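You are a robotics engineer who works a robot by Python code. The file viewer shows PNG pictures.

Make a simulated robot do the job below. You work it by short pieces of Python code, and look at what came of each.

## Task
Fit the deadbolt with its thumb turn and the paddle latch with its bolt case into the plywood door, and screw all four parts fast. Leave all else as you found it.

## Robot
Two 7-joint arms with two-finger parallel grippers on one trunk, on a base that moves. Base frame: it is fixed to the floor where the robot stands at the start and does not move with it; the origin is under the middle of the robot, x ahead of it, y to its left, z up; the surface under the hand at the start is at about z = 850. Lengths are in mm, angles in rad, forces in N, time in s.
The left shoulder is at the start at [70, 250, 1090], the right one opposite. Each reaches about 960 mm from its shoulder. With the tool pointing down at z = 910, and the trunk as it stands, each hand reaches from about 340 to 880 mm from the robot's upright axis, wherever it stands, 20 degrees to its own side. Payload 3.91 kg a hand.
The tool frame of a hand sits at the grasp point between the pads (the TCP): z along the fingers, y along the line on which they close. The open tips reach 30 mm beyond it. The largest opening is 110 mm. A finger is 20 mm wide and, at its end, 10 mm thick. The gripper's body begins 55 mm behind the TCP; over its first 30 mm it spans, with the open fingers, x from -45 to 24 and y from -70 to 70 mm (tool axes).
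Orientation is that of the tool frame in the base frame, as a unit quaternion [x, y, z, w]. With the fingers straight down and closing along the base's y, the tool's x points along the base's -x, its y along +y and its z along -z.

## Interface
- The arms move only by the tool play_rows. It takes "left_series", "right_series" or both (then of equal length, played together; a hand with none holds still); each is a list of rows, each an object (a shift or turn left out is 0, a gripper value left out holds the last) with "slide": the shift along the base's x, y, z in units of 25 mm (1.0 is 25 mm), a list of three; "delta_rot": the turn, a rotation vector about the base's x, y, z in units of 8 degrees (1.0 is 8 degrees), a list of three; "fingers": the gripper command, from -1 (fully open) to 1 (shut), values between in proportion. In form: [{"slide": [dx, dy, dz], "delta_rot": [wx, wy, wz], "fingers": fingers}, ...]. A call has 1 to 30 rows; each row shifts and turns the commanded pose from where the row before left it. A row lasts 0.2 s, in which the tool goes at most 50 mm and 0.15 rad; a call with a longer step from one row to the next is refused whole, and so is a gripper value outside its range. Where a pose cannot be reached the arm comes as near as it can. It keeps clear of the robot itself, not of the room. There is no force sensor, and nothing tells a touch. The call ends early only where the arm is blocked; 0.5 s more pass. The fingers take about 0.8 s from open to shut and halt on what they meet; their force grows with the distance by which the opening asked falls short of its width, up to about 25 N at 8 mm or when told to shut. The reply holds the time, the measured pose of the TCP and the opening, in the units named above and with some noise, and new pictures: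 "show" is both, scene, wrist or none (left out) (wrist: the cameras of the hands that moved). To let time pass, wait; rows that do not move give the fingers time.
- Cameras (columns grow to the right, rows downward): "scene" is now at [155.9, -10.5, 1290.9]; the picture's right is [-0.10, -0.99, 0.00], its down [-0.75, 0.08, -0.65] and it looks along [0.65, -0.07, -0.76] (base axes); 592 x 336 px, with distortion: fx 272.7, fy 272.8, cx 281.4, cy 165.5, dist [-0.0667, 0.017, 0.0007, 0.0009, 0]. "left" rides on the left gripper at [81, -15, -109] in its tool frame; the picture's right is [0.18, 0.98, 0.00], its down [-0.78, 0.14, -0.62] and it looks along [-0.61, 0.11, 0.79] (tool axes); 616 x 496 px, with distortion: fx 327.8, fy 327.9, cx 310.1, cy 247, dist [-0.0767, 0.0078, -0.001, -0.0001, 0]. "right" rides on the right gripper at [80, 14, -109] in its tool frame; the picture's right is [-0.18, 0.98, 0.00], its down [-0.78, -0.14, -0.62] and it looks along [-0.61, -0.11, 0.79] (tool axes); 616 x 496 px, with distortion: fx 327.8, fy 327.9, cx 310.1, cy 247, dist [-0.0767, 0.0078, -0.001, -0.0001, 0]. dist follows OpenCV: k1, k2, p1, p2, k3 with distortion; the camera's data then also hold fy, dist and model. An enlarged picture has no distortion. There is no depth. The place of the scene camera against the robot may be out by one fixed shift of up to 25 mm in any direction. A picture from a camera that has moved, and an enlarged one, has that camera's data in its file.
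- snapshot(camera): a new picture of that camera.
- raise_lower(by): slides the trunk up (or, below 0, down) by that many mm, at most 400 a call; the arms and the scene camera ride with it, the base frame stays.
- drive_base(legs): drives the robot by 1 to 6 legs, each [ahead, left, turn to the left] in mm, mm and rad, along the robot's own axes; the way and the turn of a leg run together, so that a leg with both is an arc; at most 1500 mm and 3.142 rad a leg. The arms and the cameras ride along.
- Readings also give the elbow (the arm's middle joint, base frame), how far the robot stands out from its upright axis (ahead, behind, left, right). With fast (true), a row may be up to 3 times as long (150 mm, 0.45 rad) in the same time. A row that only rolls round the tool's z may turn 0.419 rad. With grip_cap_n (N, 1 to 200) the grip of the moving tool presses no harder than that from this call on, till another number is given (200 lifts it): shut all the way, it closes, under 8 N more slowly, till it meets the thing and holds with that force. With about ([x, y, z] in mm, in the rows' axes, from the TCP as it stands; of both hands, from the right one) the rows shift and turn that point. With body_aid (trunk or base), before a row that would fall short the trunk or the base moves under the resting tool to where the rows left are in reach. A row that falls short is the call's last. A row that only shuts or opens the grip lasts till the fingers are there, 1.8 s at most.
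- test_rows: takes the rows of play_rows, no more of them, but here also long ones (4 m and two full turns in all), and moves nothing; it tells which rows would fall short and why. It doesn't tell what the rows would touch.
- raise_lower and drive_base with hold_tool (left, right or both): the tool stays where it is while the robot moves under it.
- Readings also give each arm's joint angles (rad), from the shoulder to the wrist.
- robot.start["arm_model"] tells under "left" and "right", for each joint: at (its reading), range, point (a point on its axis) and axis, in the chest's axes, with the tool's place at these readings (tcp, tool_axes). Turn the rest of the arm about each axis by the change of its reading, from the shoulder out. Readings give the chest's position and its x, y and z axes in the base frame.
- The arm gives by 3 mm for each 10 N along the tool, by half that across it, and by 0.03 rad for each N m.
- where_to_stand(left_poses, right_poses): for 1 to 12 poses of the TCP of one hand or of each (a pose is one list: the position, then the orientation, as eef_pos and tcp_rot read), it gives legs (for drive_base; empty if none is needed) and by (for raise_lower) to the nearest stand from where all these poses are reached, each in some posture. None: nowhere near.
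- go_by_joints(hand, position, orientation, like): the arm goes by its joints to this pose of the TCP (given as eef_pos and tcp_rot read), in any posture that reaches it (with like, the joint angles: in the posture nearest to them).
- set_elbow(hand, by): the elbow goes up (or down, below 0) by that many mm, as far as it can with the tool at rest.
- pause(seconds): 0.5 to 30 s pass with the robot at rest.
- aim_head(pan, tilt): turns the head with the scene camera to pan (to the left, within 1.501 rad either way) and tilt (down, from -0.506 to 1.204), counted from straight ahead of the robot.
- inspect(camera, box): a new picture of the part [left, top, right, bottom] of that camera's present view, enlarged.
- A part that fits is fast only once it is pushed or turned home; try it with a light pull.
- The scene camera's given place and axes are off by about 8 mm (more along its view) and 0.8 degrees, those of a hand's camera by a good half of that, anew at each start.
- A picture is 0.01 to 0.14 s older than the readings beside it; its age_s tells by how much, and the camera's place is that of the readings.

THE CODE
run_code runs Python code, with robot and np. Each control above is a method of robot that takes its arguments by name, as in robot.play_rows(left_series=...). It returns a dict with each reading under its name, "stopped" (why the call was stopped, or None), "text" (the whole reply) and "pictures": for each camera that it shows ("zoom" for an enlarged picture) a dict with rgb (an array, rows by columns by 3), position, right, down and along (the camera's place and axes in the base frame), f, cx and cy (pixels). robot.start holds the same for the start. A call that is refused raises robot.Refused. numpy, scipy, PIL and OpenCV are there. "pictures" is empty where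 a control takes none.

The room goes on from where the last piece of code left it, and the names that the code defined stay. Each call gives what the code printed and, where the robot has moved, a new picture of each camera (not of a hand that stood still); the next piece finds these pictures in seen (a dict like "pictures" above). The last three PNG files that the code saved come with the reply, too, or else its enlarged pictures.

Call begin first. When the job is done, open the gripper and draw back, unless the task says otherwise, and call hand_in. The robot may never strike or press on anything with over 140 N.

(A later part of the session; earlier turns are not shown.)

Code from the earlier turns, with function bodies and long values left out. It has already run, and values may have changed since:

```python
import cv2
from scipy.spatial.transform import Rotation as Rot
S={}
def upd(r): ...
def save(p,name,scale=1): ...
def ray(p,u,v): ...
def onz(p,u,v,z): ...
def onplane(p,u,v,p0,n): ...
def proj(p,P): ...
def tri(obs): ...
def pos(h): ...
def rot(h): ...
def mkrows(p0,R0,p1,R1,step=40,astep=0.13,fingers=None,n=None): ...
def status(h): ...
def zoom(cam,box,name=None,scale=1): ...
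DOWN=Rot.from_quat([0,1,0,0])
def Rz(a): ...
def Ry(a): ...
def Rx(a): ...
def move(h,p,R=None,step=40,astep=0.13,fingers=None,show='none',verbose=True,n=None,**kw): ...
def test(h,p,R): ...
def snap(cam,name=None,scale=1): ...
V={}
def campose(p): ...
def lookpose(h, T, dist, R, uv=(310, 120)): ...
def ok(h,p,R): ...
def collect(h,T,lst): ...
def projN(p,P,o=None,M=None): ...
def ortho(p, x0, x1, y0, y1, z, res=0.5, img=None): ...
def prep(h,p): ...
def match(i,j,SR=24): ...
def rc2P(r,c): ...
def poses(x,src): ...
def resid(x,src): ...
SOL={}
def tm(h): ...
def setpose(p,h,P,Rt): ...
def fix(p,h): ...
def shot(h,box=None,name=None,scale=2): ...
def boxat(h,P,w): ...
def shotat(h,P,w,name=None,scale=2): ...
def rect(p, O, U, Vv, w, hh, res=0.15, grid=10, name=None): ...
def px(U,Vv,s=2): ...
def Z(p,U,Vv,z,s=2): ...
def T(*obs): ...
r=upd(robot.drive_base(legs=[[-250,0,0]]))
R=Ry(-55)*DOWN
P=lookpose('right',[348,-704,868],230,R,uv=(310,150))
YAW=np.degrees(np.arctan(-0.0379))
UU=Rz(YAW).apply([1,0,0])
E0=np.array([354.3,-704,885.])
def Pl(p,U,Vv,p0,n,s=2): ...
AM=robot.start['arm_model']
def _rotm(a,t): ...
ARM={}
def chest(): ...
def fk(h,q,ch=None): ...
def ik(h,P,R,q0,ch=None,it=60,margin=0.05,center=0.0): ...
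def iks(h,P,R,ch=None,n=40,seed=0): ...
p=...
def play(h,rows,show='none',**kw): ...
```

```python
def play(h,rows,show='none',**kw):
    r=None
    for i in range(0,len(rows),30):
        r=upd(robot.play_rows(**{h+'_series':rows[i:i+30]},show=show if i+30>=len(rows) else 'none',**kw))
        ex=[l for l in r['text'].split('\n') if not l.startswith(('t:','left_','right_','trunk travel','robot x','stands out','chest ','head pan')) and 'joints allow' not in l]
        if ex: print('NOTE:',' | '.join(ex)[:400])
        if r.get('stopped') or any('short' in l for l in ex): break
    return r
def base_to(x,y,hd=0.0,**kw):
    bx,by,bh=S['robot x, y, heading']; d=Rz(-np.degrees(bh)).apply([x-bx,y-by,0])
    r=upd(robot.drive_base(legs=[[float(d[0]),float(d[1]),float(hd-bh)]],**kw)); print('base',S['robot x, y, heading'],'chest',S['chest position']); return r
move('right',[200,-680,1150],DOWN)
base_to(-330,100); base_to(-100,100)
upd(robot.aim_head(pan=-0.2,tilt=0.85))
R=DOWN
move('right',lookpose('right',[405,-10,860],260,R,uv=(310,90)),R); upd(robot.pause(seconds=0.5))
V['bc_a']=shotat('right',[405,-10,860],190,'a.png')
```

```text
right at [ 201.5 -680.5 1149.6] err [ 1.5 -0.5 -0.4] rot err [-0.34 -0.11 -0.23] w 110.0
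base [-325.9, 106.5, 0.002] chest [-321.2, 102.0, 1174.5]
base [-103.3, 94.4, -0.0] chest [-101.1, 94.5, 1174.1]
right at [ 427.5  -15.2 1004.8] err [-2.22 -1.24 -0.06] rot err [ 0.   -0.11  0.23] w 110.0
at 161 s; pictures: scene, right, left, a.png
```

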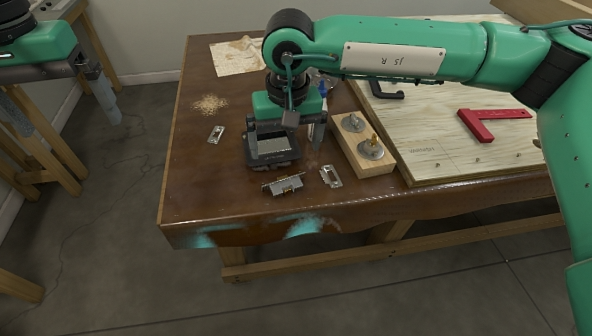

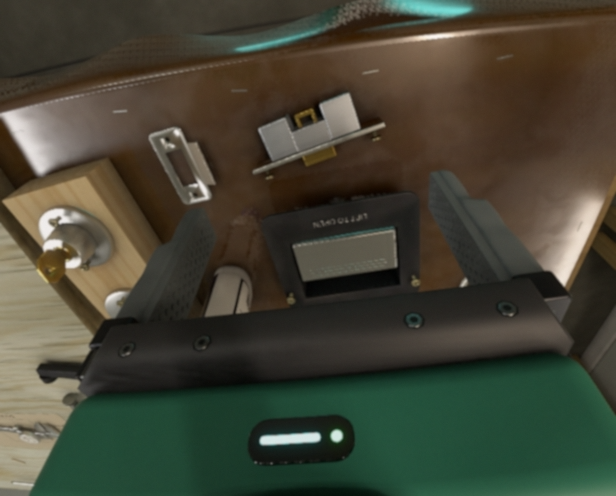

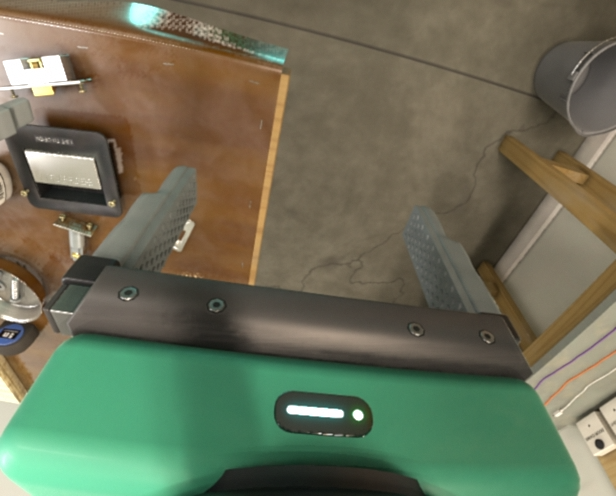

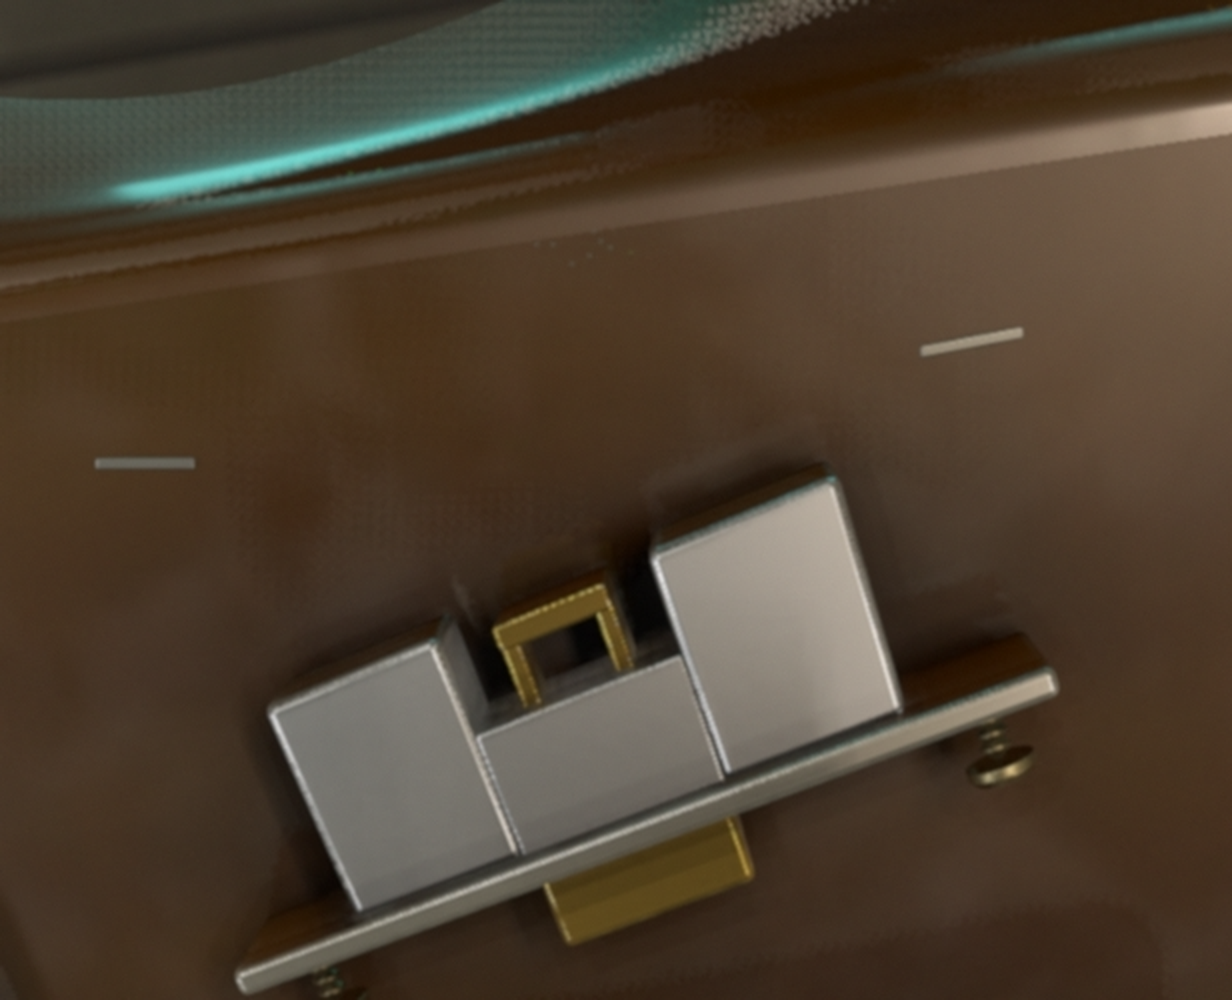

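```python
def turn_to(h,P,yaw,extra=None,**kw):
    # rotate about z by way of explicit yaw angle (relative to DOWN), avoiding the 180 ambiguity
    Rc=rot(h); x=Rc.apply([0,1,0]); y0=np.degrees(np.arctan2(-x[0],x[1]))
    if h=='right' and y0>70: y0-=360
    if h=='left' and y0>200: y0-=360
    R1=Rz(yaw)*(extra if extra is not None else Rot.identity())*DOWN
    if abs(yaw-y0)>100:
        move(h,(pos(h)+np.array(P))/2,Rz((yaw+y0)/2)*DOWN,verbose=False)
    return move(h,P,R1,**kw)
s1=snap('scene'); l1=shot('left')
save(zoom('scene',[280,60,400,190]),'b.png',2)
move('right',[420,0,1060],DOWN)
R=Rz(-172)*Ry(-15)*DOWN
P=lookpose('right',[415,-10,862],290,R,uv=(310,110)); print(P)
turn_to('right',P,-172,Ry(-15)); upd(robot.pause(seconds=0.5))
V['bc_b']=shotat('right',[415,-10,862],160,'a.png')
```

```text
right at [ 421.5   -0.2 1060.9] err [ 1.5 -0.2  0.9] rot err [ 0.23  0.11 -0.23] w 110.0
[ 454.62   -4.16 1027.88]
right at [ 455.4   -5.7 1027.3] err [ 0.78 -1.54 -0.58] rot err [ 0.23 -0.12 -0.16] w 110.0
at 169 s; pictures: scene, right, b.png, a.png
```

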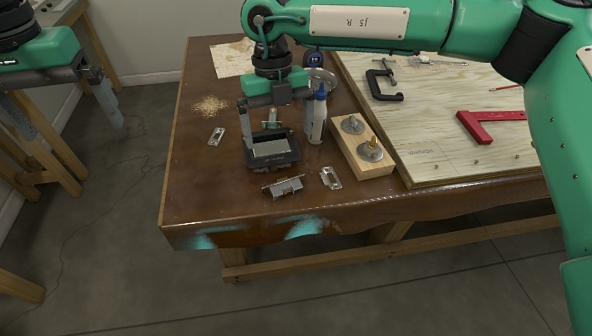

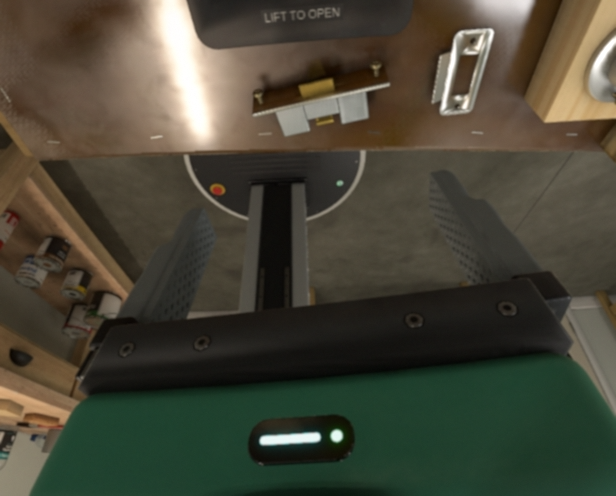

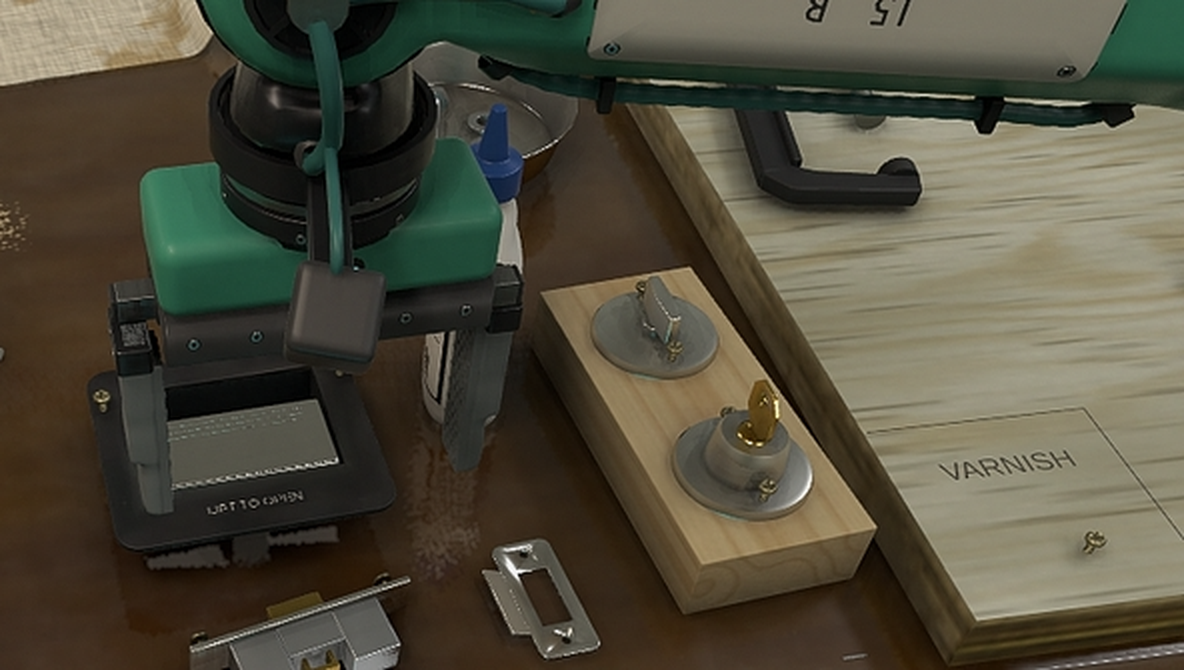

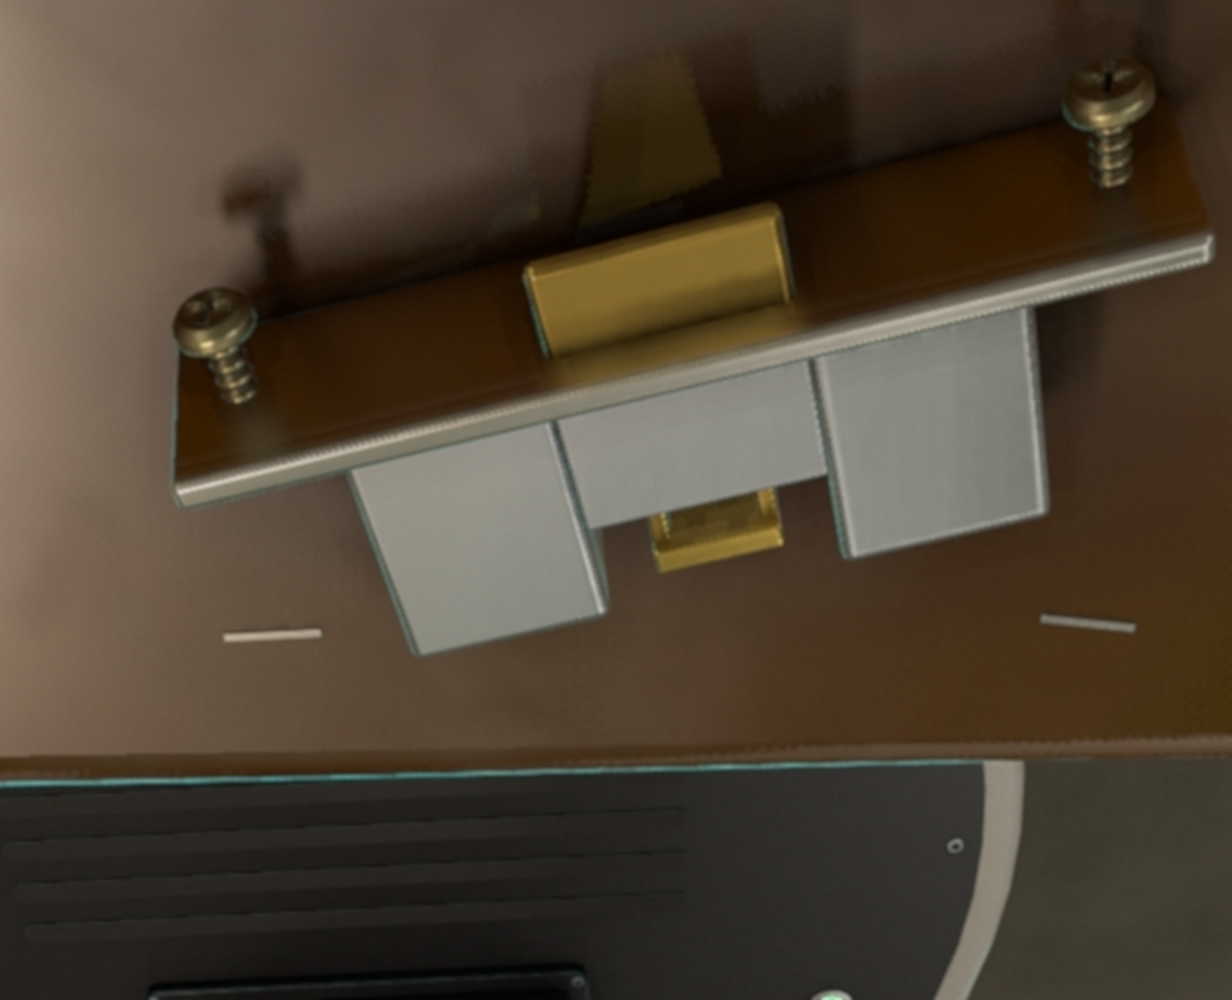

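```python
a,b=V['bc_a'],V['bc_b']
for n,(ua,va,ub,vb) in dict(plateL_back=(1052,670,180,507),plateL_front=(1058,690,174,488),plateR_back=(236,975,1211,262),plateR_front=(243,994,1213,237),
   caseL=(836,476,416,656),caseL2=(654,553,606,613),caseR2=(434,644,848,558),caseR=(269,711,1048,512),loopL=(604,584,660,571),loopR=(493,629,783,545),boltL=(753,876,526,270),boltR=(569,944,779,207),scrL=(1001,770,210,310),
   stapleL=(971,341,272,635),stapleR=(145,463,1088,623)).items(): print(n,*T((a,ua,va),(b,ub,vb)))
print('bottle',tri([(s1,321,81),(V['l2'],0,0)])[0] if 0 else '')
p0=robot.start['pictures']
print('bottle tip',tri([(p0['scene'],322,76),(seen['scene'],323,81),(s1,323,81)]))
print('bottle base',onz(seen['scene'],315,140,850),onz(p0['scene'],315,149,850))
move('right',[480,30,1100],R)
R=Rz(-180)*Ry(5)*DOWN
P=lookpose('right',[615,-5,862],330,R,uv=(310,110)); print(P)
move('right',P,R); upd(robot.pause(seconds=0.5))
V['db_a']=shotat('right',[615,-5,862],130,'a.png')
```

```text
plateL_back [425.42  36.36 873.17] [0.71, 0.71]
plateL_front [427.7   36.74 873.46] [0.89, 0.89]
plateR_back [446.   -66.89 873.4 ] [1.11, 1.11]
plateR_front [448.54 -66.63 873.68] [1.09, 1.09]
caseL [402.2   14.2  866.77] [0.87, 0.87]
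caseL2 [406.71  -7.22 867.05] [1.07, 1.07]
caseR2 [412.24 -34.01 867.28] [0.99, 0.99]
caseR [416.55 -55.31 867.14] [1.15, 1.15]
loopL [409.81 -13.47 864.25] [1.03, 1.03]
loopR [412.49 -27.12 864.58] [0.97, 0.97]
boltL [446.    -0.65 868.67] [0.93, 0.93]
boltR [450.99 -25.12 868.81] [1.18, 1.18]
scrL [440.3   31.54 862.22] [0.74, 0.74]
stapleL [394.58  32.2  849.72] [0.74, 0.74]
stapleR [390.93 -65.73 849.62] [1.09, 1.09]
bottle 
bottle tip (array([ 552.1 , -118.5 , 1050.92]), [1.63, 3.72, 2.11])
bottle base [ 579.79 -127.92  850.  ] [ 576.49 -129.46  850.  ]
right at [ 479.6   30.  1099.8] err [-0.4  0.  -0.2] rot err [ 0.13 -0.13 -0.03] w 110.0
[ 602.95   -6.63 1070.9 ]
right at [ 603.6   -7.  1071.2] err [ 0.65 -0.37  0.3 ] rot err [-0.23  0.3  -0.01] w 110.0
at 172 s; pictures: scene, right, a.png
```

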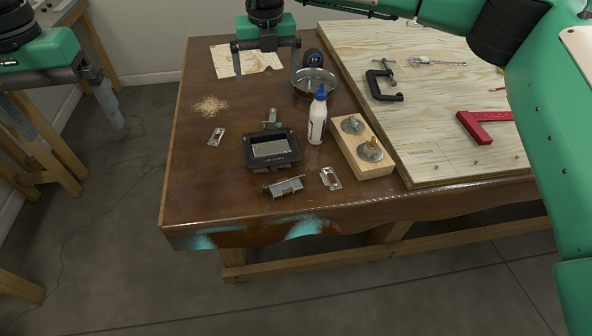

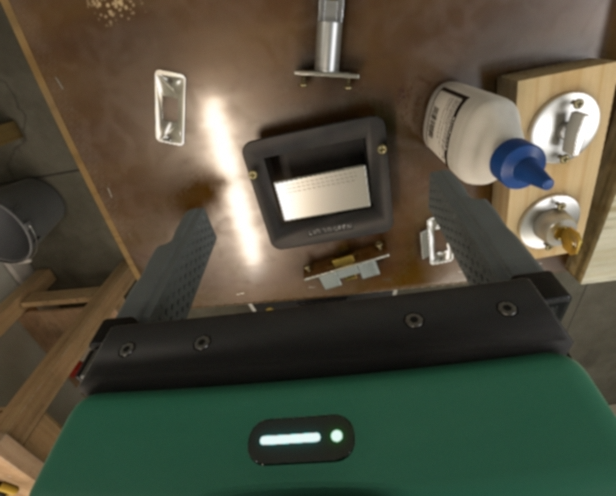

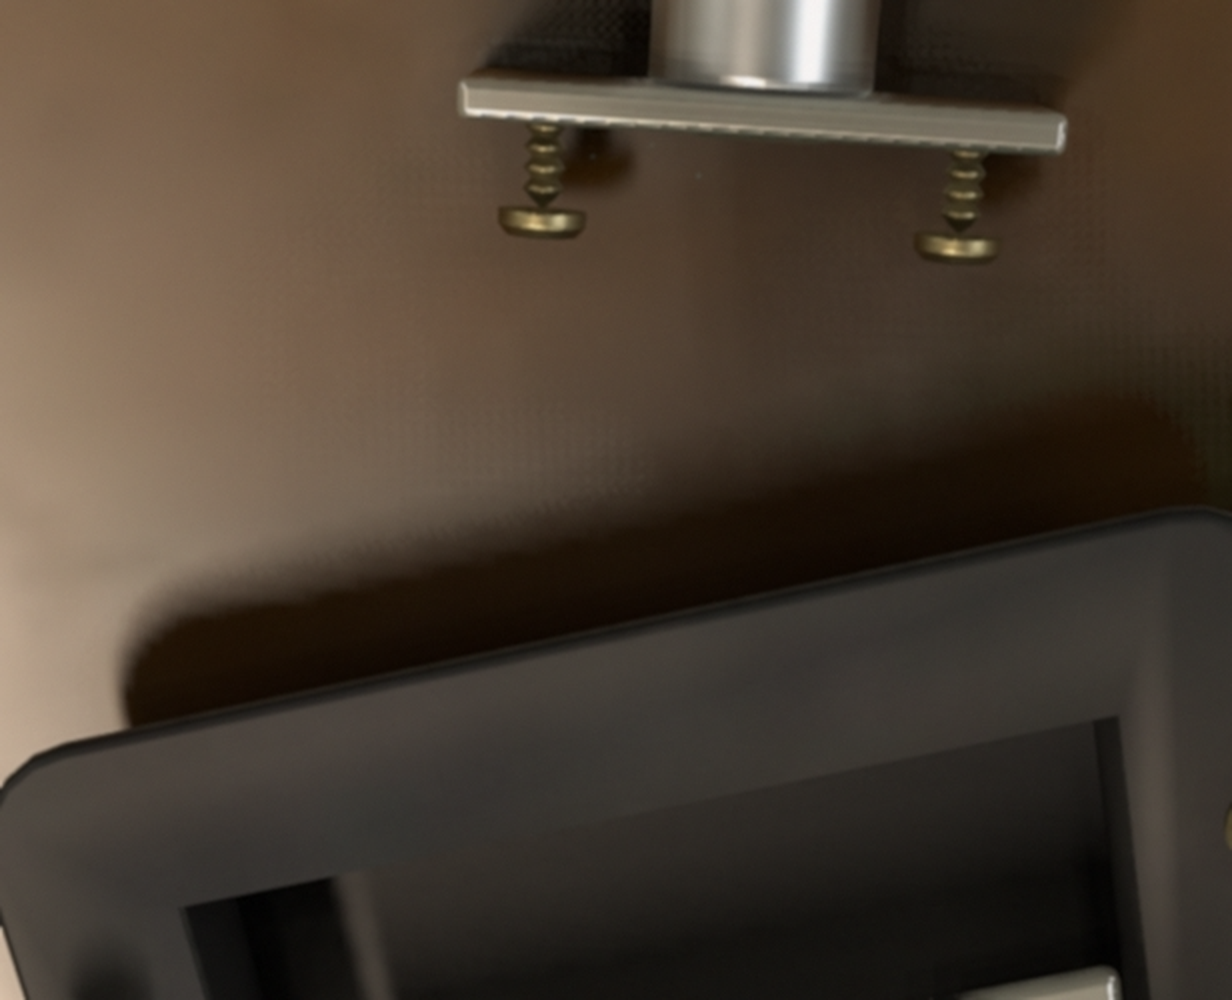

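```python
print(Z(V['db_a'],765,115,875))
V['pad_a']=shotat('right',[550,-10,880],200,'c.png')
move('right',[690,20,1085],Rz(-180)*Ry(0)*DOWN); upd(robot.pause(seconds=0.5))
V['db_b']=shotat('right',[700,0,862],130,'a.png')
move('right',[640,30,1110],Rz(-180)*DOWN)
turn_to('right',[620,20,1100],0); upd(robot.pause(seconds=0.5))
V['db_c']=shotat('right',[700,0,862],103,'b.png')
```

```text
[648.36 -25.09 875.  ]
right at [ 689.7   21.8 1085.5] err [-0.3  1.8  0.5] rot err [ 0.34 -0.11 -0.11] w 110.0
right at [ 641.1   29.  1110.1] err [ 1.1 -1.   0.1] rot err [-0.23 -0.11 -0.11] w 110.0
right at [ 618.4   19.7 1100.2] err [-1.6 -0.3  0.2] rot err [0.23 0.34 0.23] w 110.0
at 182 s; pictures: scene, right, c.png, a.png, b.png
```

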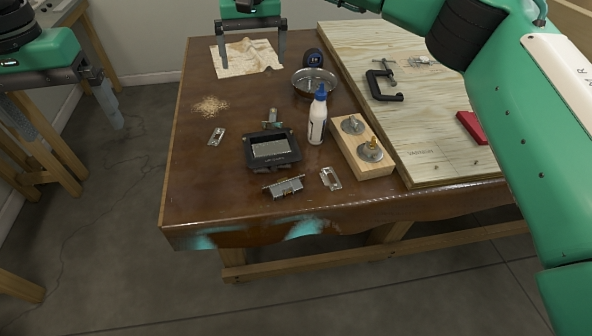

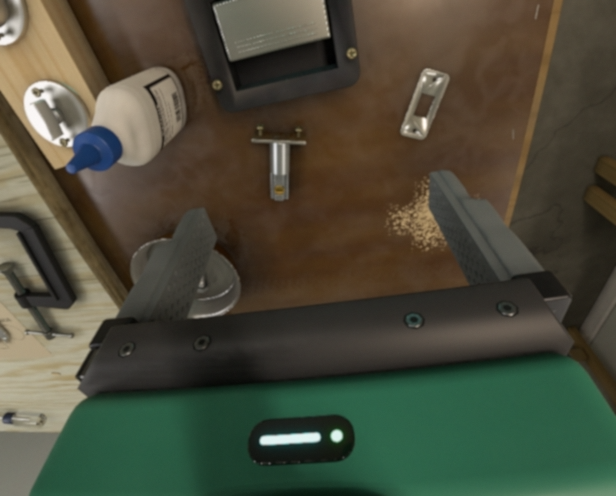

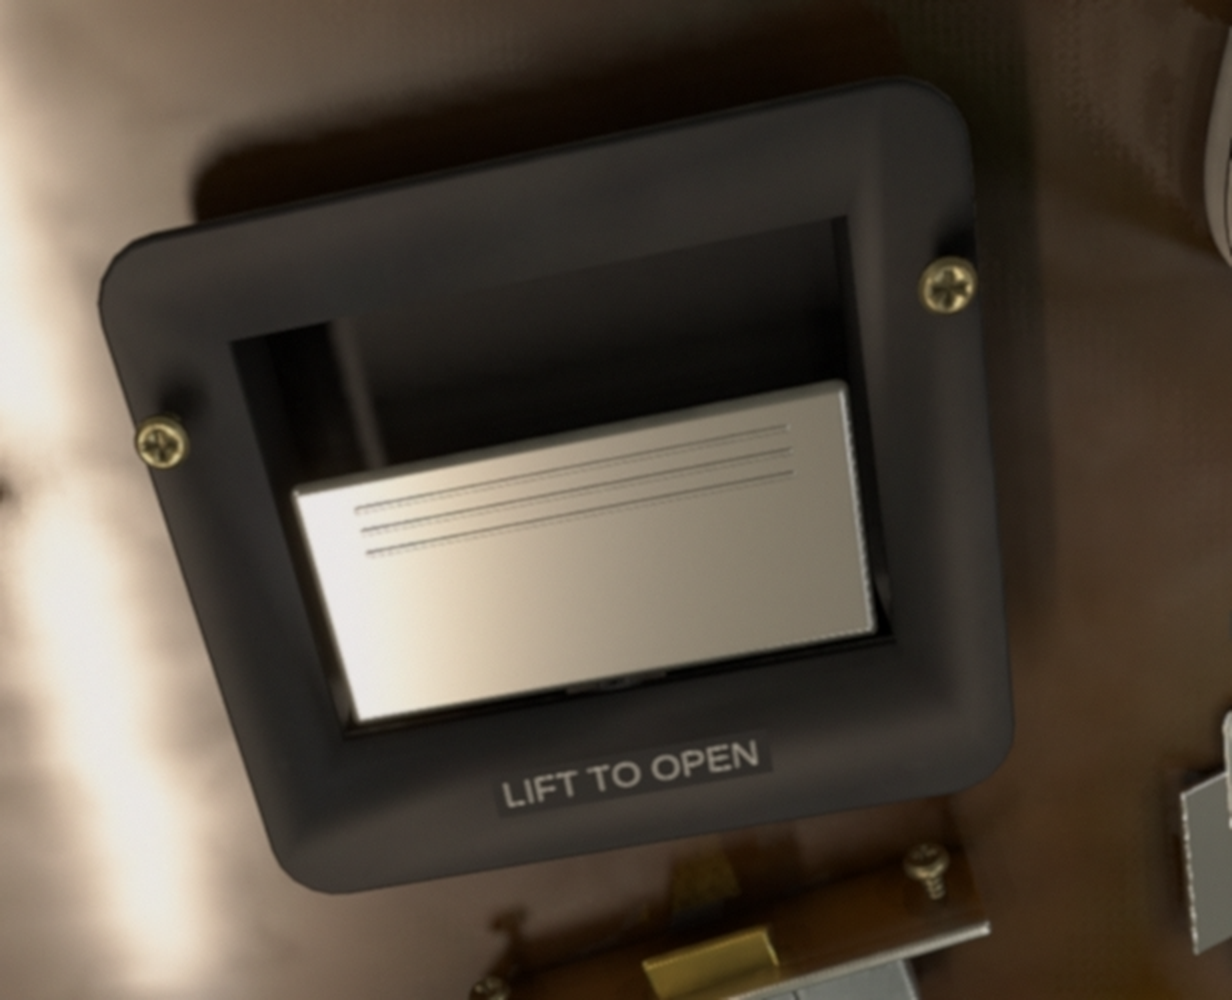

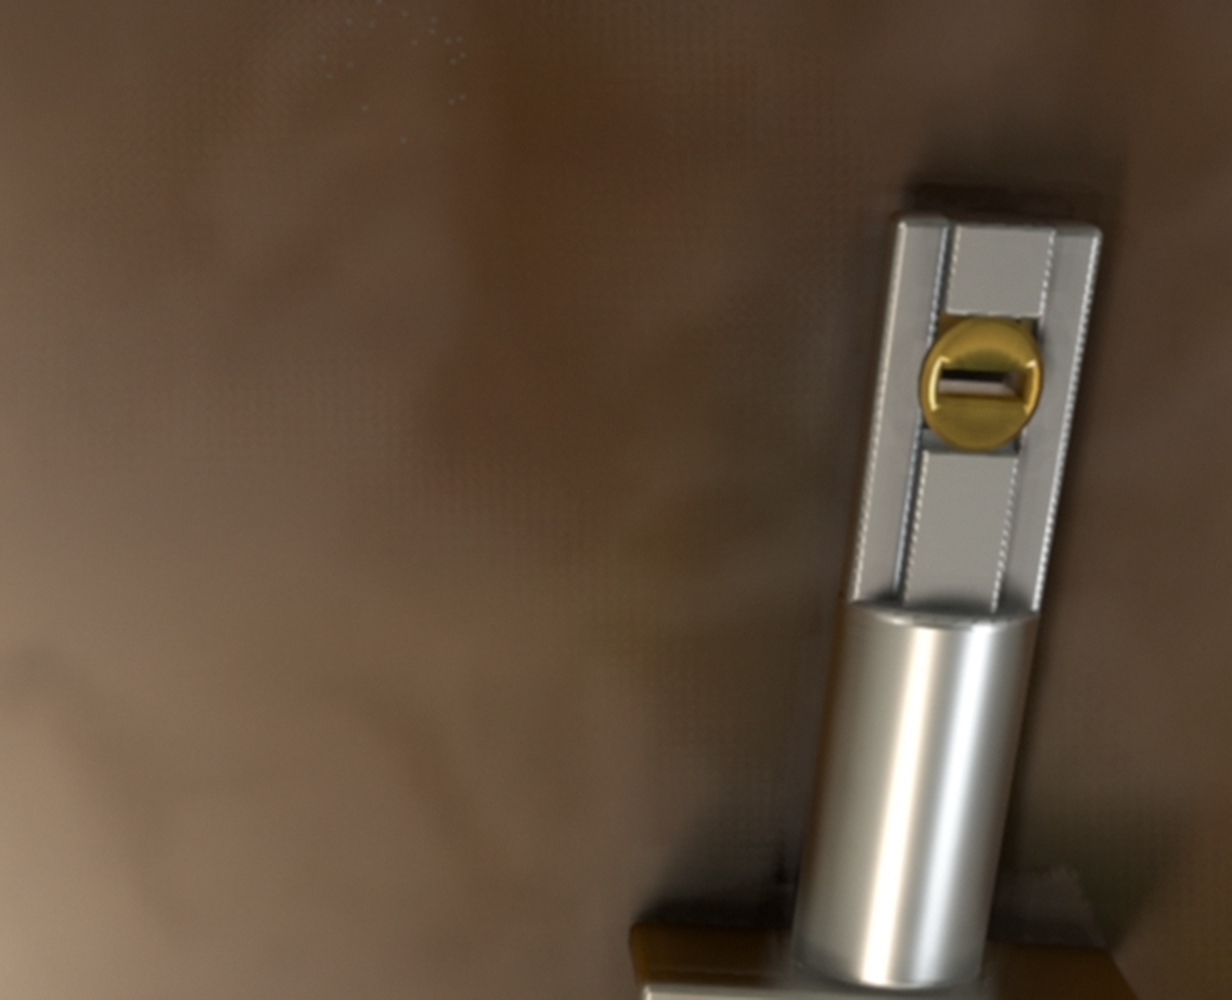

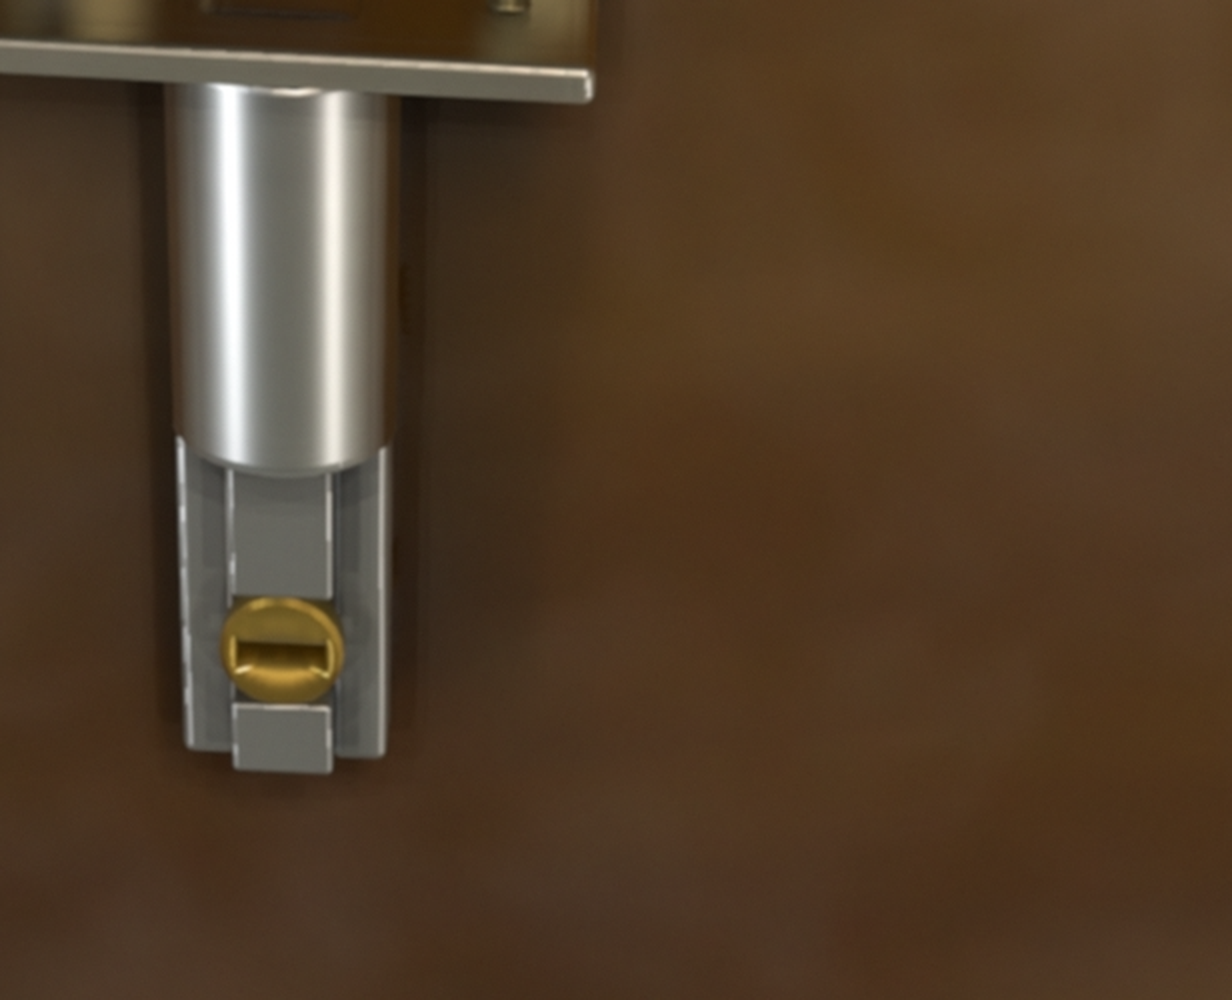

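```python
V['db_d']=shotat('right',[670,-25,862],103,'a.png')
b,c=V['db_b'],V['db_c']
for n,(ua,va,ub,vb) in dict(tailtopL=(956,224,333,773),tailtopR=(1055,229,233,770),tailL=(896,218,386,756),tailR=(1103,228,185,749),hub=(981,384,283,651),barrelend=(940,625,283,472)).items(): print(n,*T((b,ua,va),(c,ub,vb)))
print('plateL',*T((V['db_a'],459,80),(c,592,102),(b,642,986)))
print('plateL front',*T((V['db_a'],459,113),(c,593,71)))
V['fR']=shot('right',[150,190,253,273],'b.png'); V['fL']=shot('right',[410,155,513,238],'c.png')
```

```text
tailtopL [721.92 -34.16 864.73] [1.2, 1.2]
tailtopR [719.83 -43.76 864.77] [1.0, 1.0]
tailL [722.88 -29.02 861.14] [1.09, 1.09]
tailR [718.55 -48.85 861.23] [1.11, 1.11]
hub [707.62 -35.85 864.99] [1.15, 1.15]
barrelend [686.98 -30.24 869.79] [0.82, 0.82]
plateL [656.02   3.85 872.17] [1.8, 2.02, 0.29]
plateL front [653.64   4.49 870.88] [1.91, 1.91]
at 182 s; pictures: a.png, b.png, c.png
```

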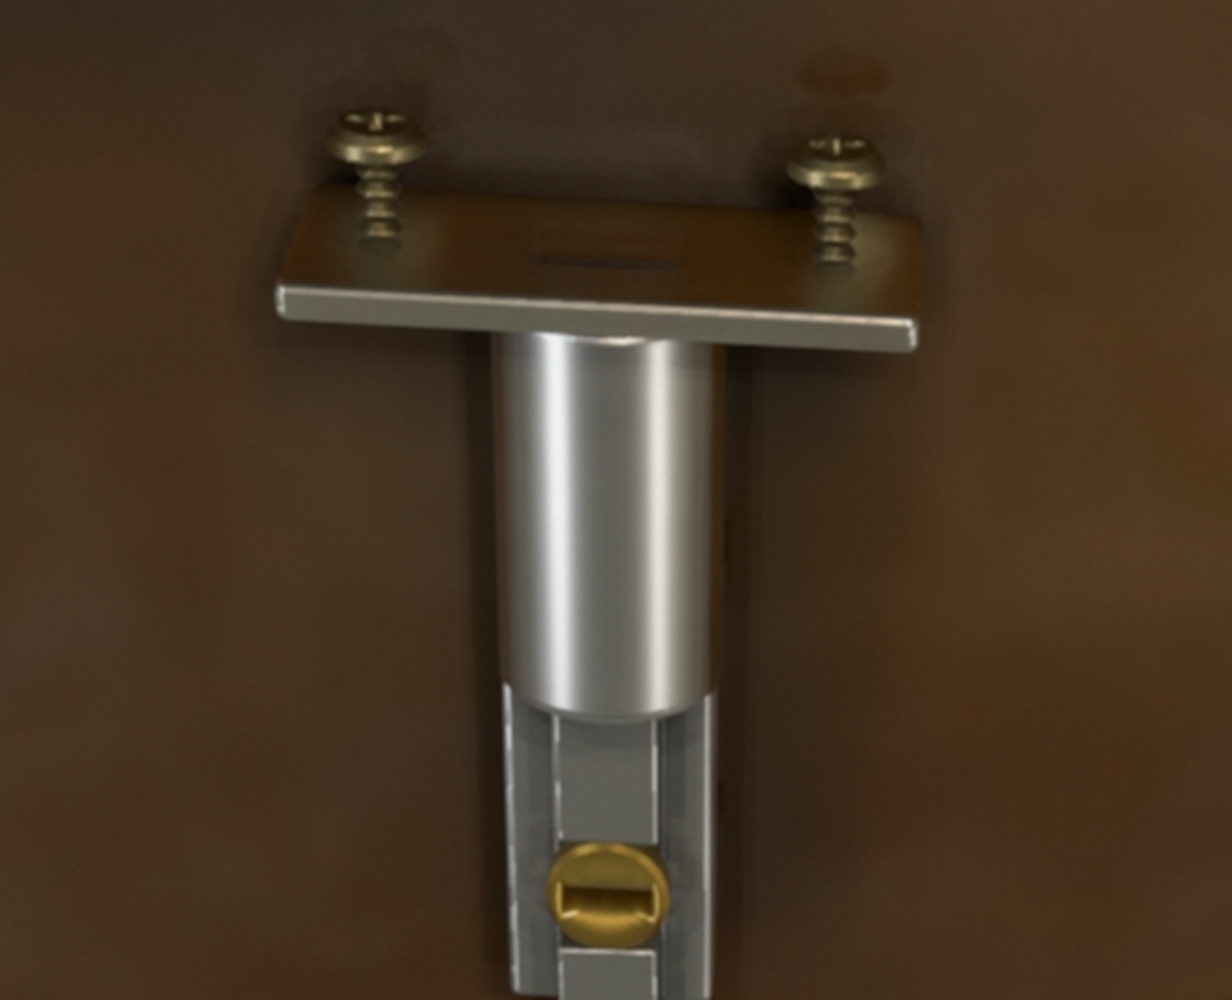

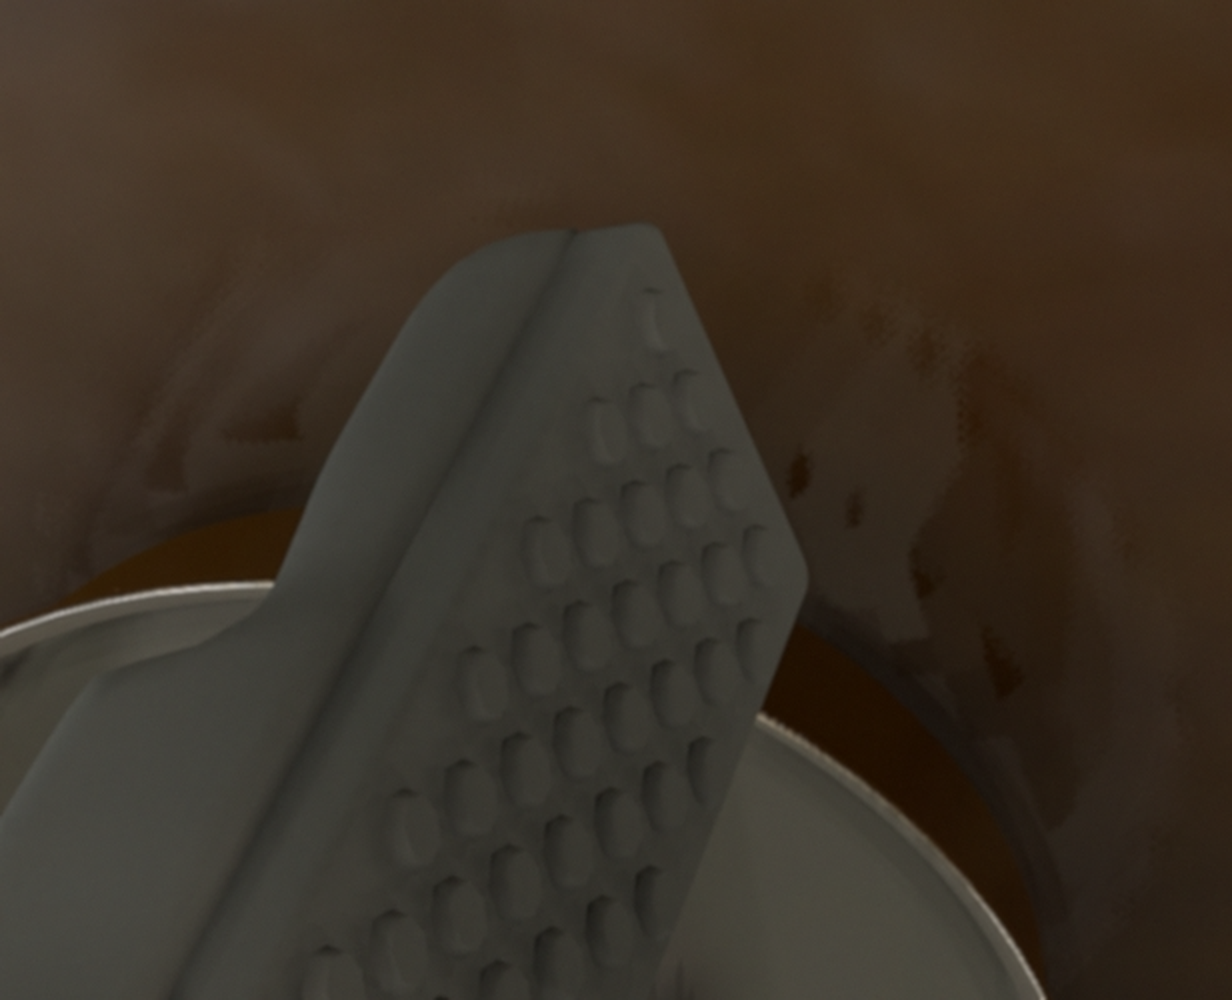

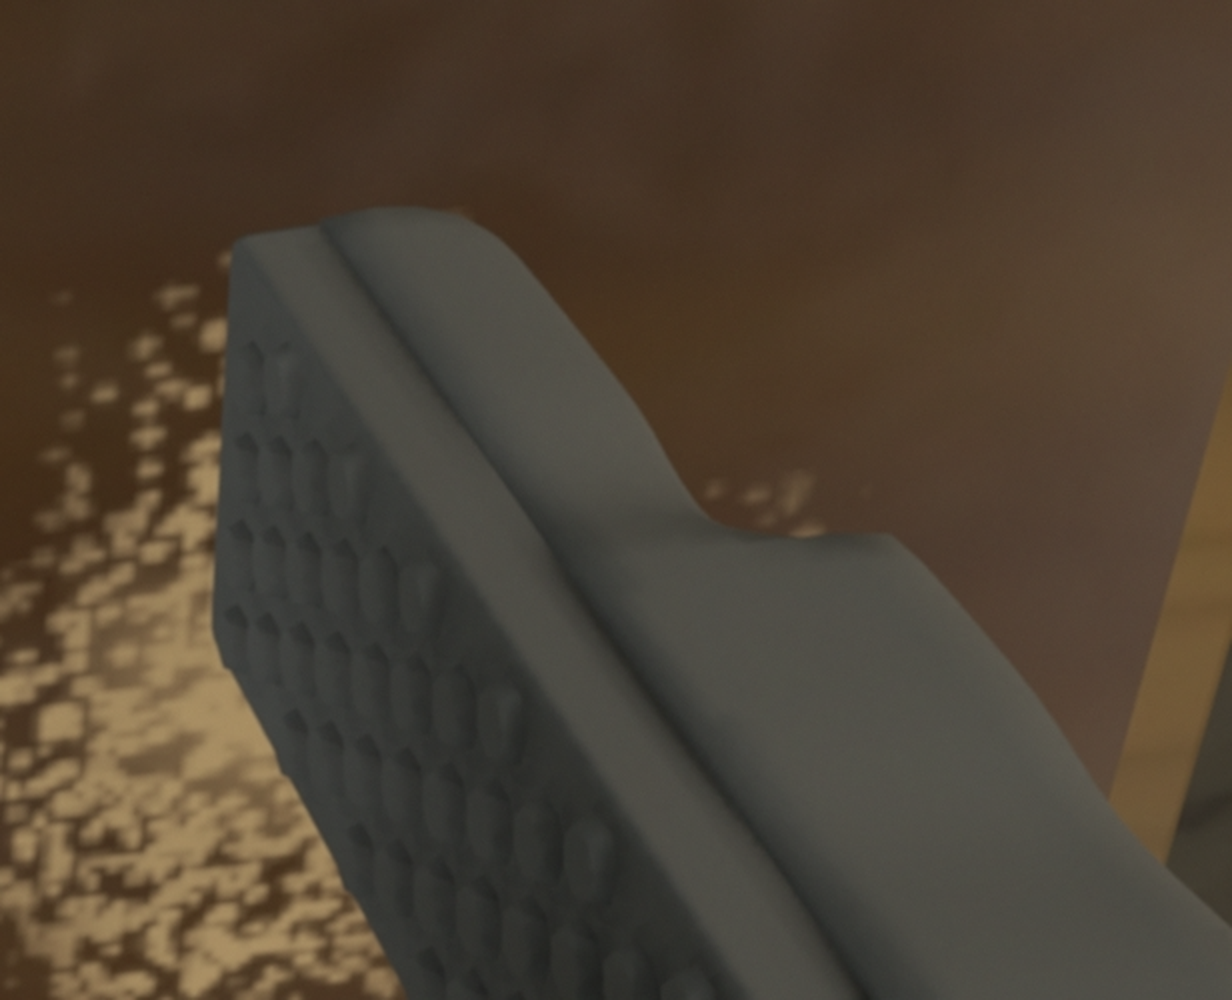

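```python
def toT(p,P): return p['Rt'].inv().apply(np.array(P)-p['tcp'])
def toolray(p,U,Vv,s=2):
    o,d=ray(p,*px(U,Vv,s)); return toT(p,o),p['Rt'].inv().apply(d)
def onT(p,U,Vv,axis,val,s=2):
    o,d=toolray(p,U,Vv,s); return o+d*(val-o[axis])/d[axis]
for nm,(u,v) in (('fR',(657,222)),('fR',(811,583)),('fL',(234,238)),('fL',(212,635))): print(nm,onT(V[nm],u,v,2,30))
print(tm('right'),tm('left'))
for k in ('db_a','db_b','db_c'): print(V[k]['tcp'])
print(Z(V['db_a'],459,80,874),Z(V['db_b'],642,986,874),Z(V['db_c'],592,102,874))
print(Z(V['db_a'],1067,116,874),Z(V['db_d'],277,319,874),Z(V['db_d'],916,352,874))
```

```text
fR [ 10.65 -52.58  30.  ]
fR [ -8.28 -52.76  30.  ]
fL [10.7  54.85 30.  ]
fL [-7.88 54.84 30.  ]
(array([  82.75,   13.04, -106.21]), Rotation.from_matrix(array([[-0.17, -0.78, -0.61],
                            [ 0.98, -0.13, -0.11],
                            [ 0.  , -0.62,  0.79]]))) (array([  83.69,  -14.45, -111.77]), Rotation.from_matrix(array([[ 0.19, -0.77, -0.61],
                            [ 0.98,  0.14,  0.12],
                            [-0.  , -0.62,  0.79]])))
[ 603.43   -7.3  1071.23]
[ 690.1    22.14 1085.4 ]
[ 618.48   19.77 1100.06]
[655.86   1.93 874.  ] [656.45   3.69 874.  ] [655.88   5.94 874.  ]
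[643.43 -52.27 874.  ] [643.31 -48.39 874.  ] [655.91   5.94 874.  ]
at 182 s; pictures: none, as the robot has not moved
```

```python
def grip(h,g=None,w=None,n=1,**kw):
    if w is not None: g=float(np.clip(1-w/55,-1,1))
    r=play(h,[{'fingers':g}]*n,**kw); print(h,'width',S[h+'_width']); return r
grip('right',w=20,n=3); V['f20']=shotat('right',pos('right')+rot('right').apply([0,0,28]),103,'a.png'); print(S['right_width'])
grip('right',1,n=3); V['f0']=shotat('right',pos('right')+rot('right').apply([0,0,28]),103,'b.png'); print(S['right_width'])
grip('right',w=72,n=3)
```

```text
right width 19.8
19.8
right width 0.0
0.0
right width 72.2
at 186 s; pictures: scene, right, a.png, b.png
```

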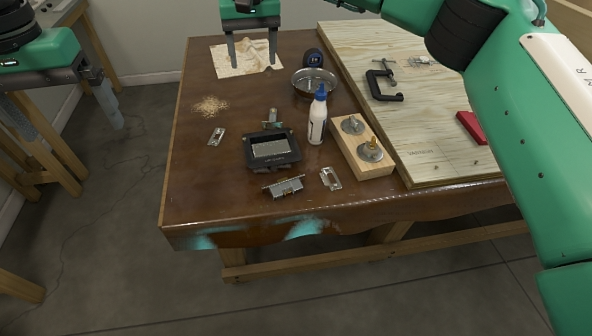

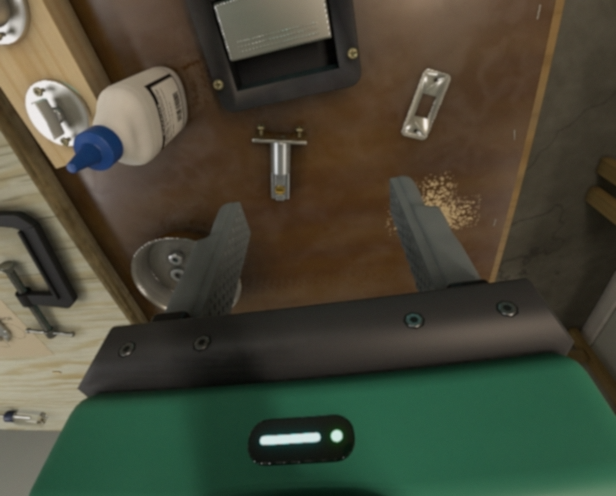

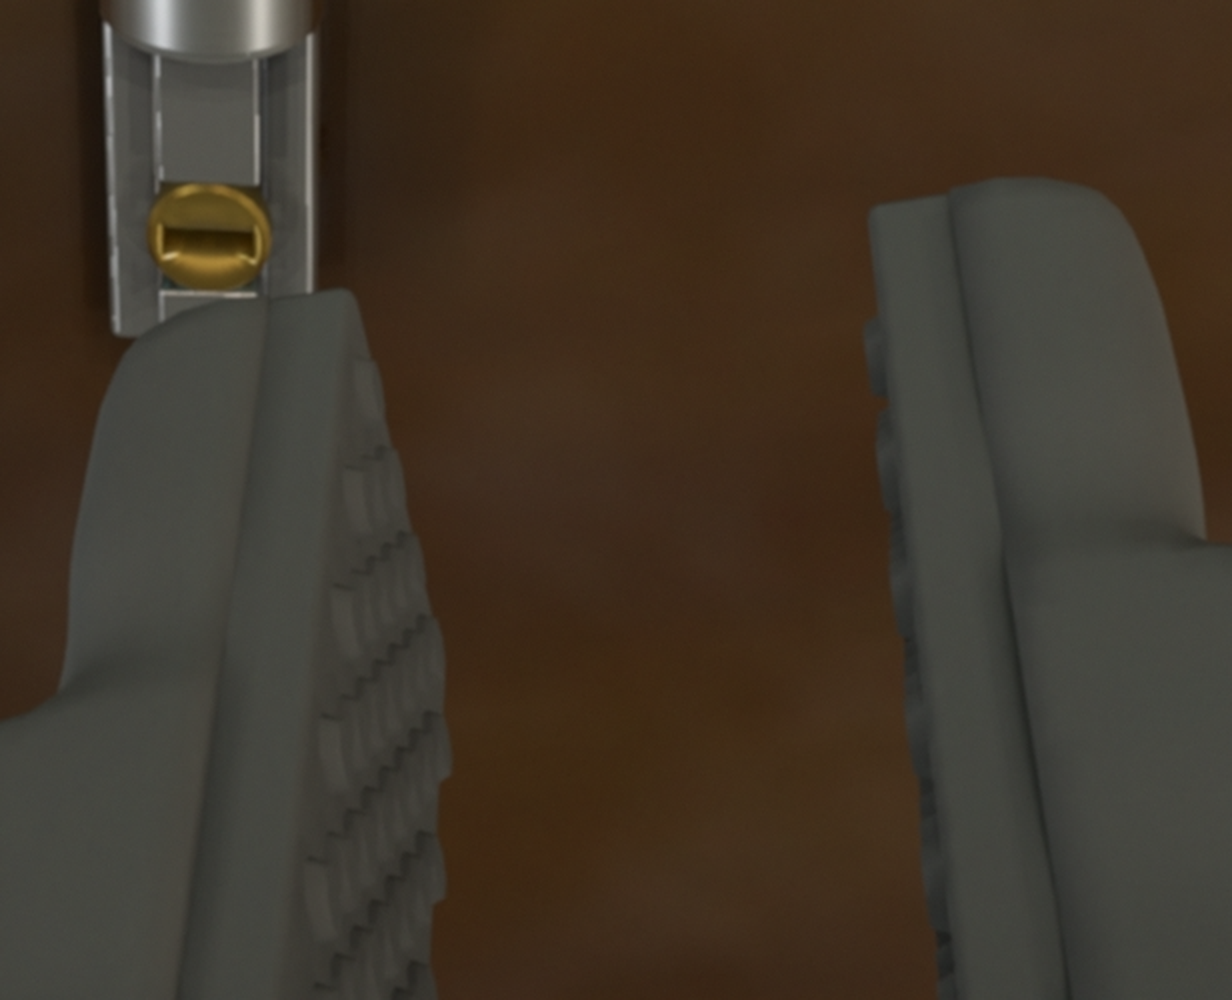

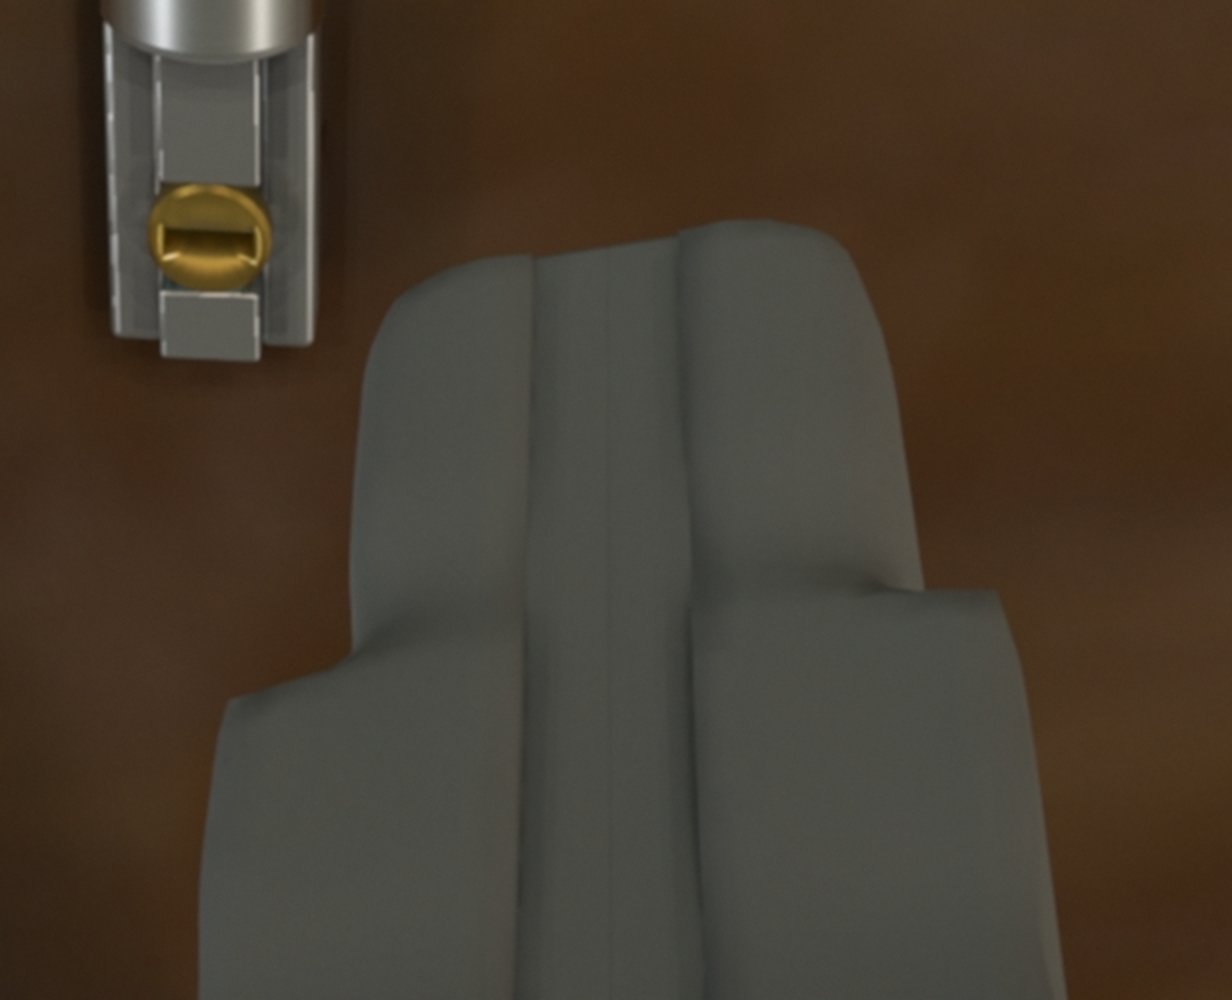

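```python
print(onT(V['f20'],350,288,2,30),onT(V['f20'],867,208,2,30),onT(V['f0'],607,248,2,30))
print(onT(V['f0'],610,990,0,11.5),onT(V['f0'],607,248,0,10.5))
print(SOL['cam'][:6],SOL['tcp'][:6])
```

```text
[10.7  -9.24 30.  ] [10.66 11.25 30.  ] [10.69  1.02 30.  ]
[ 11.5    1.13 -17.04] [10.5   0.99 30.36]
[-1.87 -3.47  0.78 -1.02 -0.1  -5.24] [-1.44 -2.74  0.08 -1.32  0.06 -5.8 ]
at 186 s; pictures: none, as the robot has not moved
```

```python
def tips(h,w):
    a=shotat(h,pos(h)+rot(h).apply([10,-w/2,30]),103); b=shotat(h,pos(h)+rot(h).apply([10,w/2,30]),103)
    ims=[]
    for p,s in ((a,-1),(b,1)):
        ims.append(rect(p,p['tcp']+p['Rt'].apply([10,s*w/2,30]),p['Rt'].apply([0,1,0]),p['Rt'].apply([1,0,0]),16,12,res=0.03,grid=1))
    return np.hstack(ims)
i1=tips('right',72.2); grip('right',w=100,n=3); i2=tips('right',S['right_width'])
grip('right',-1,n=3); i3=tips('right',110)
save(np.vstack([i1,i2,i3]),'a.png')
```

```text
right width 99.9
right width 109.9
at 188 s; pictures: scene, right, a.png
```

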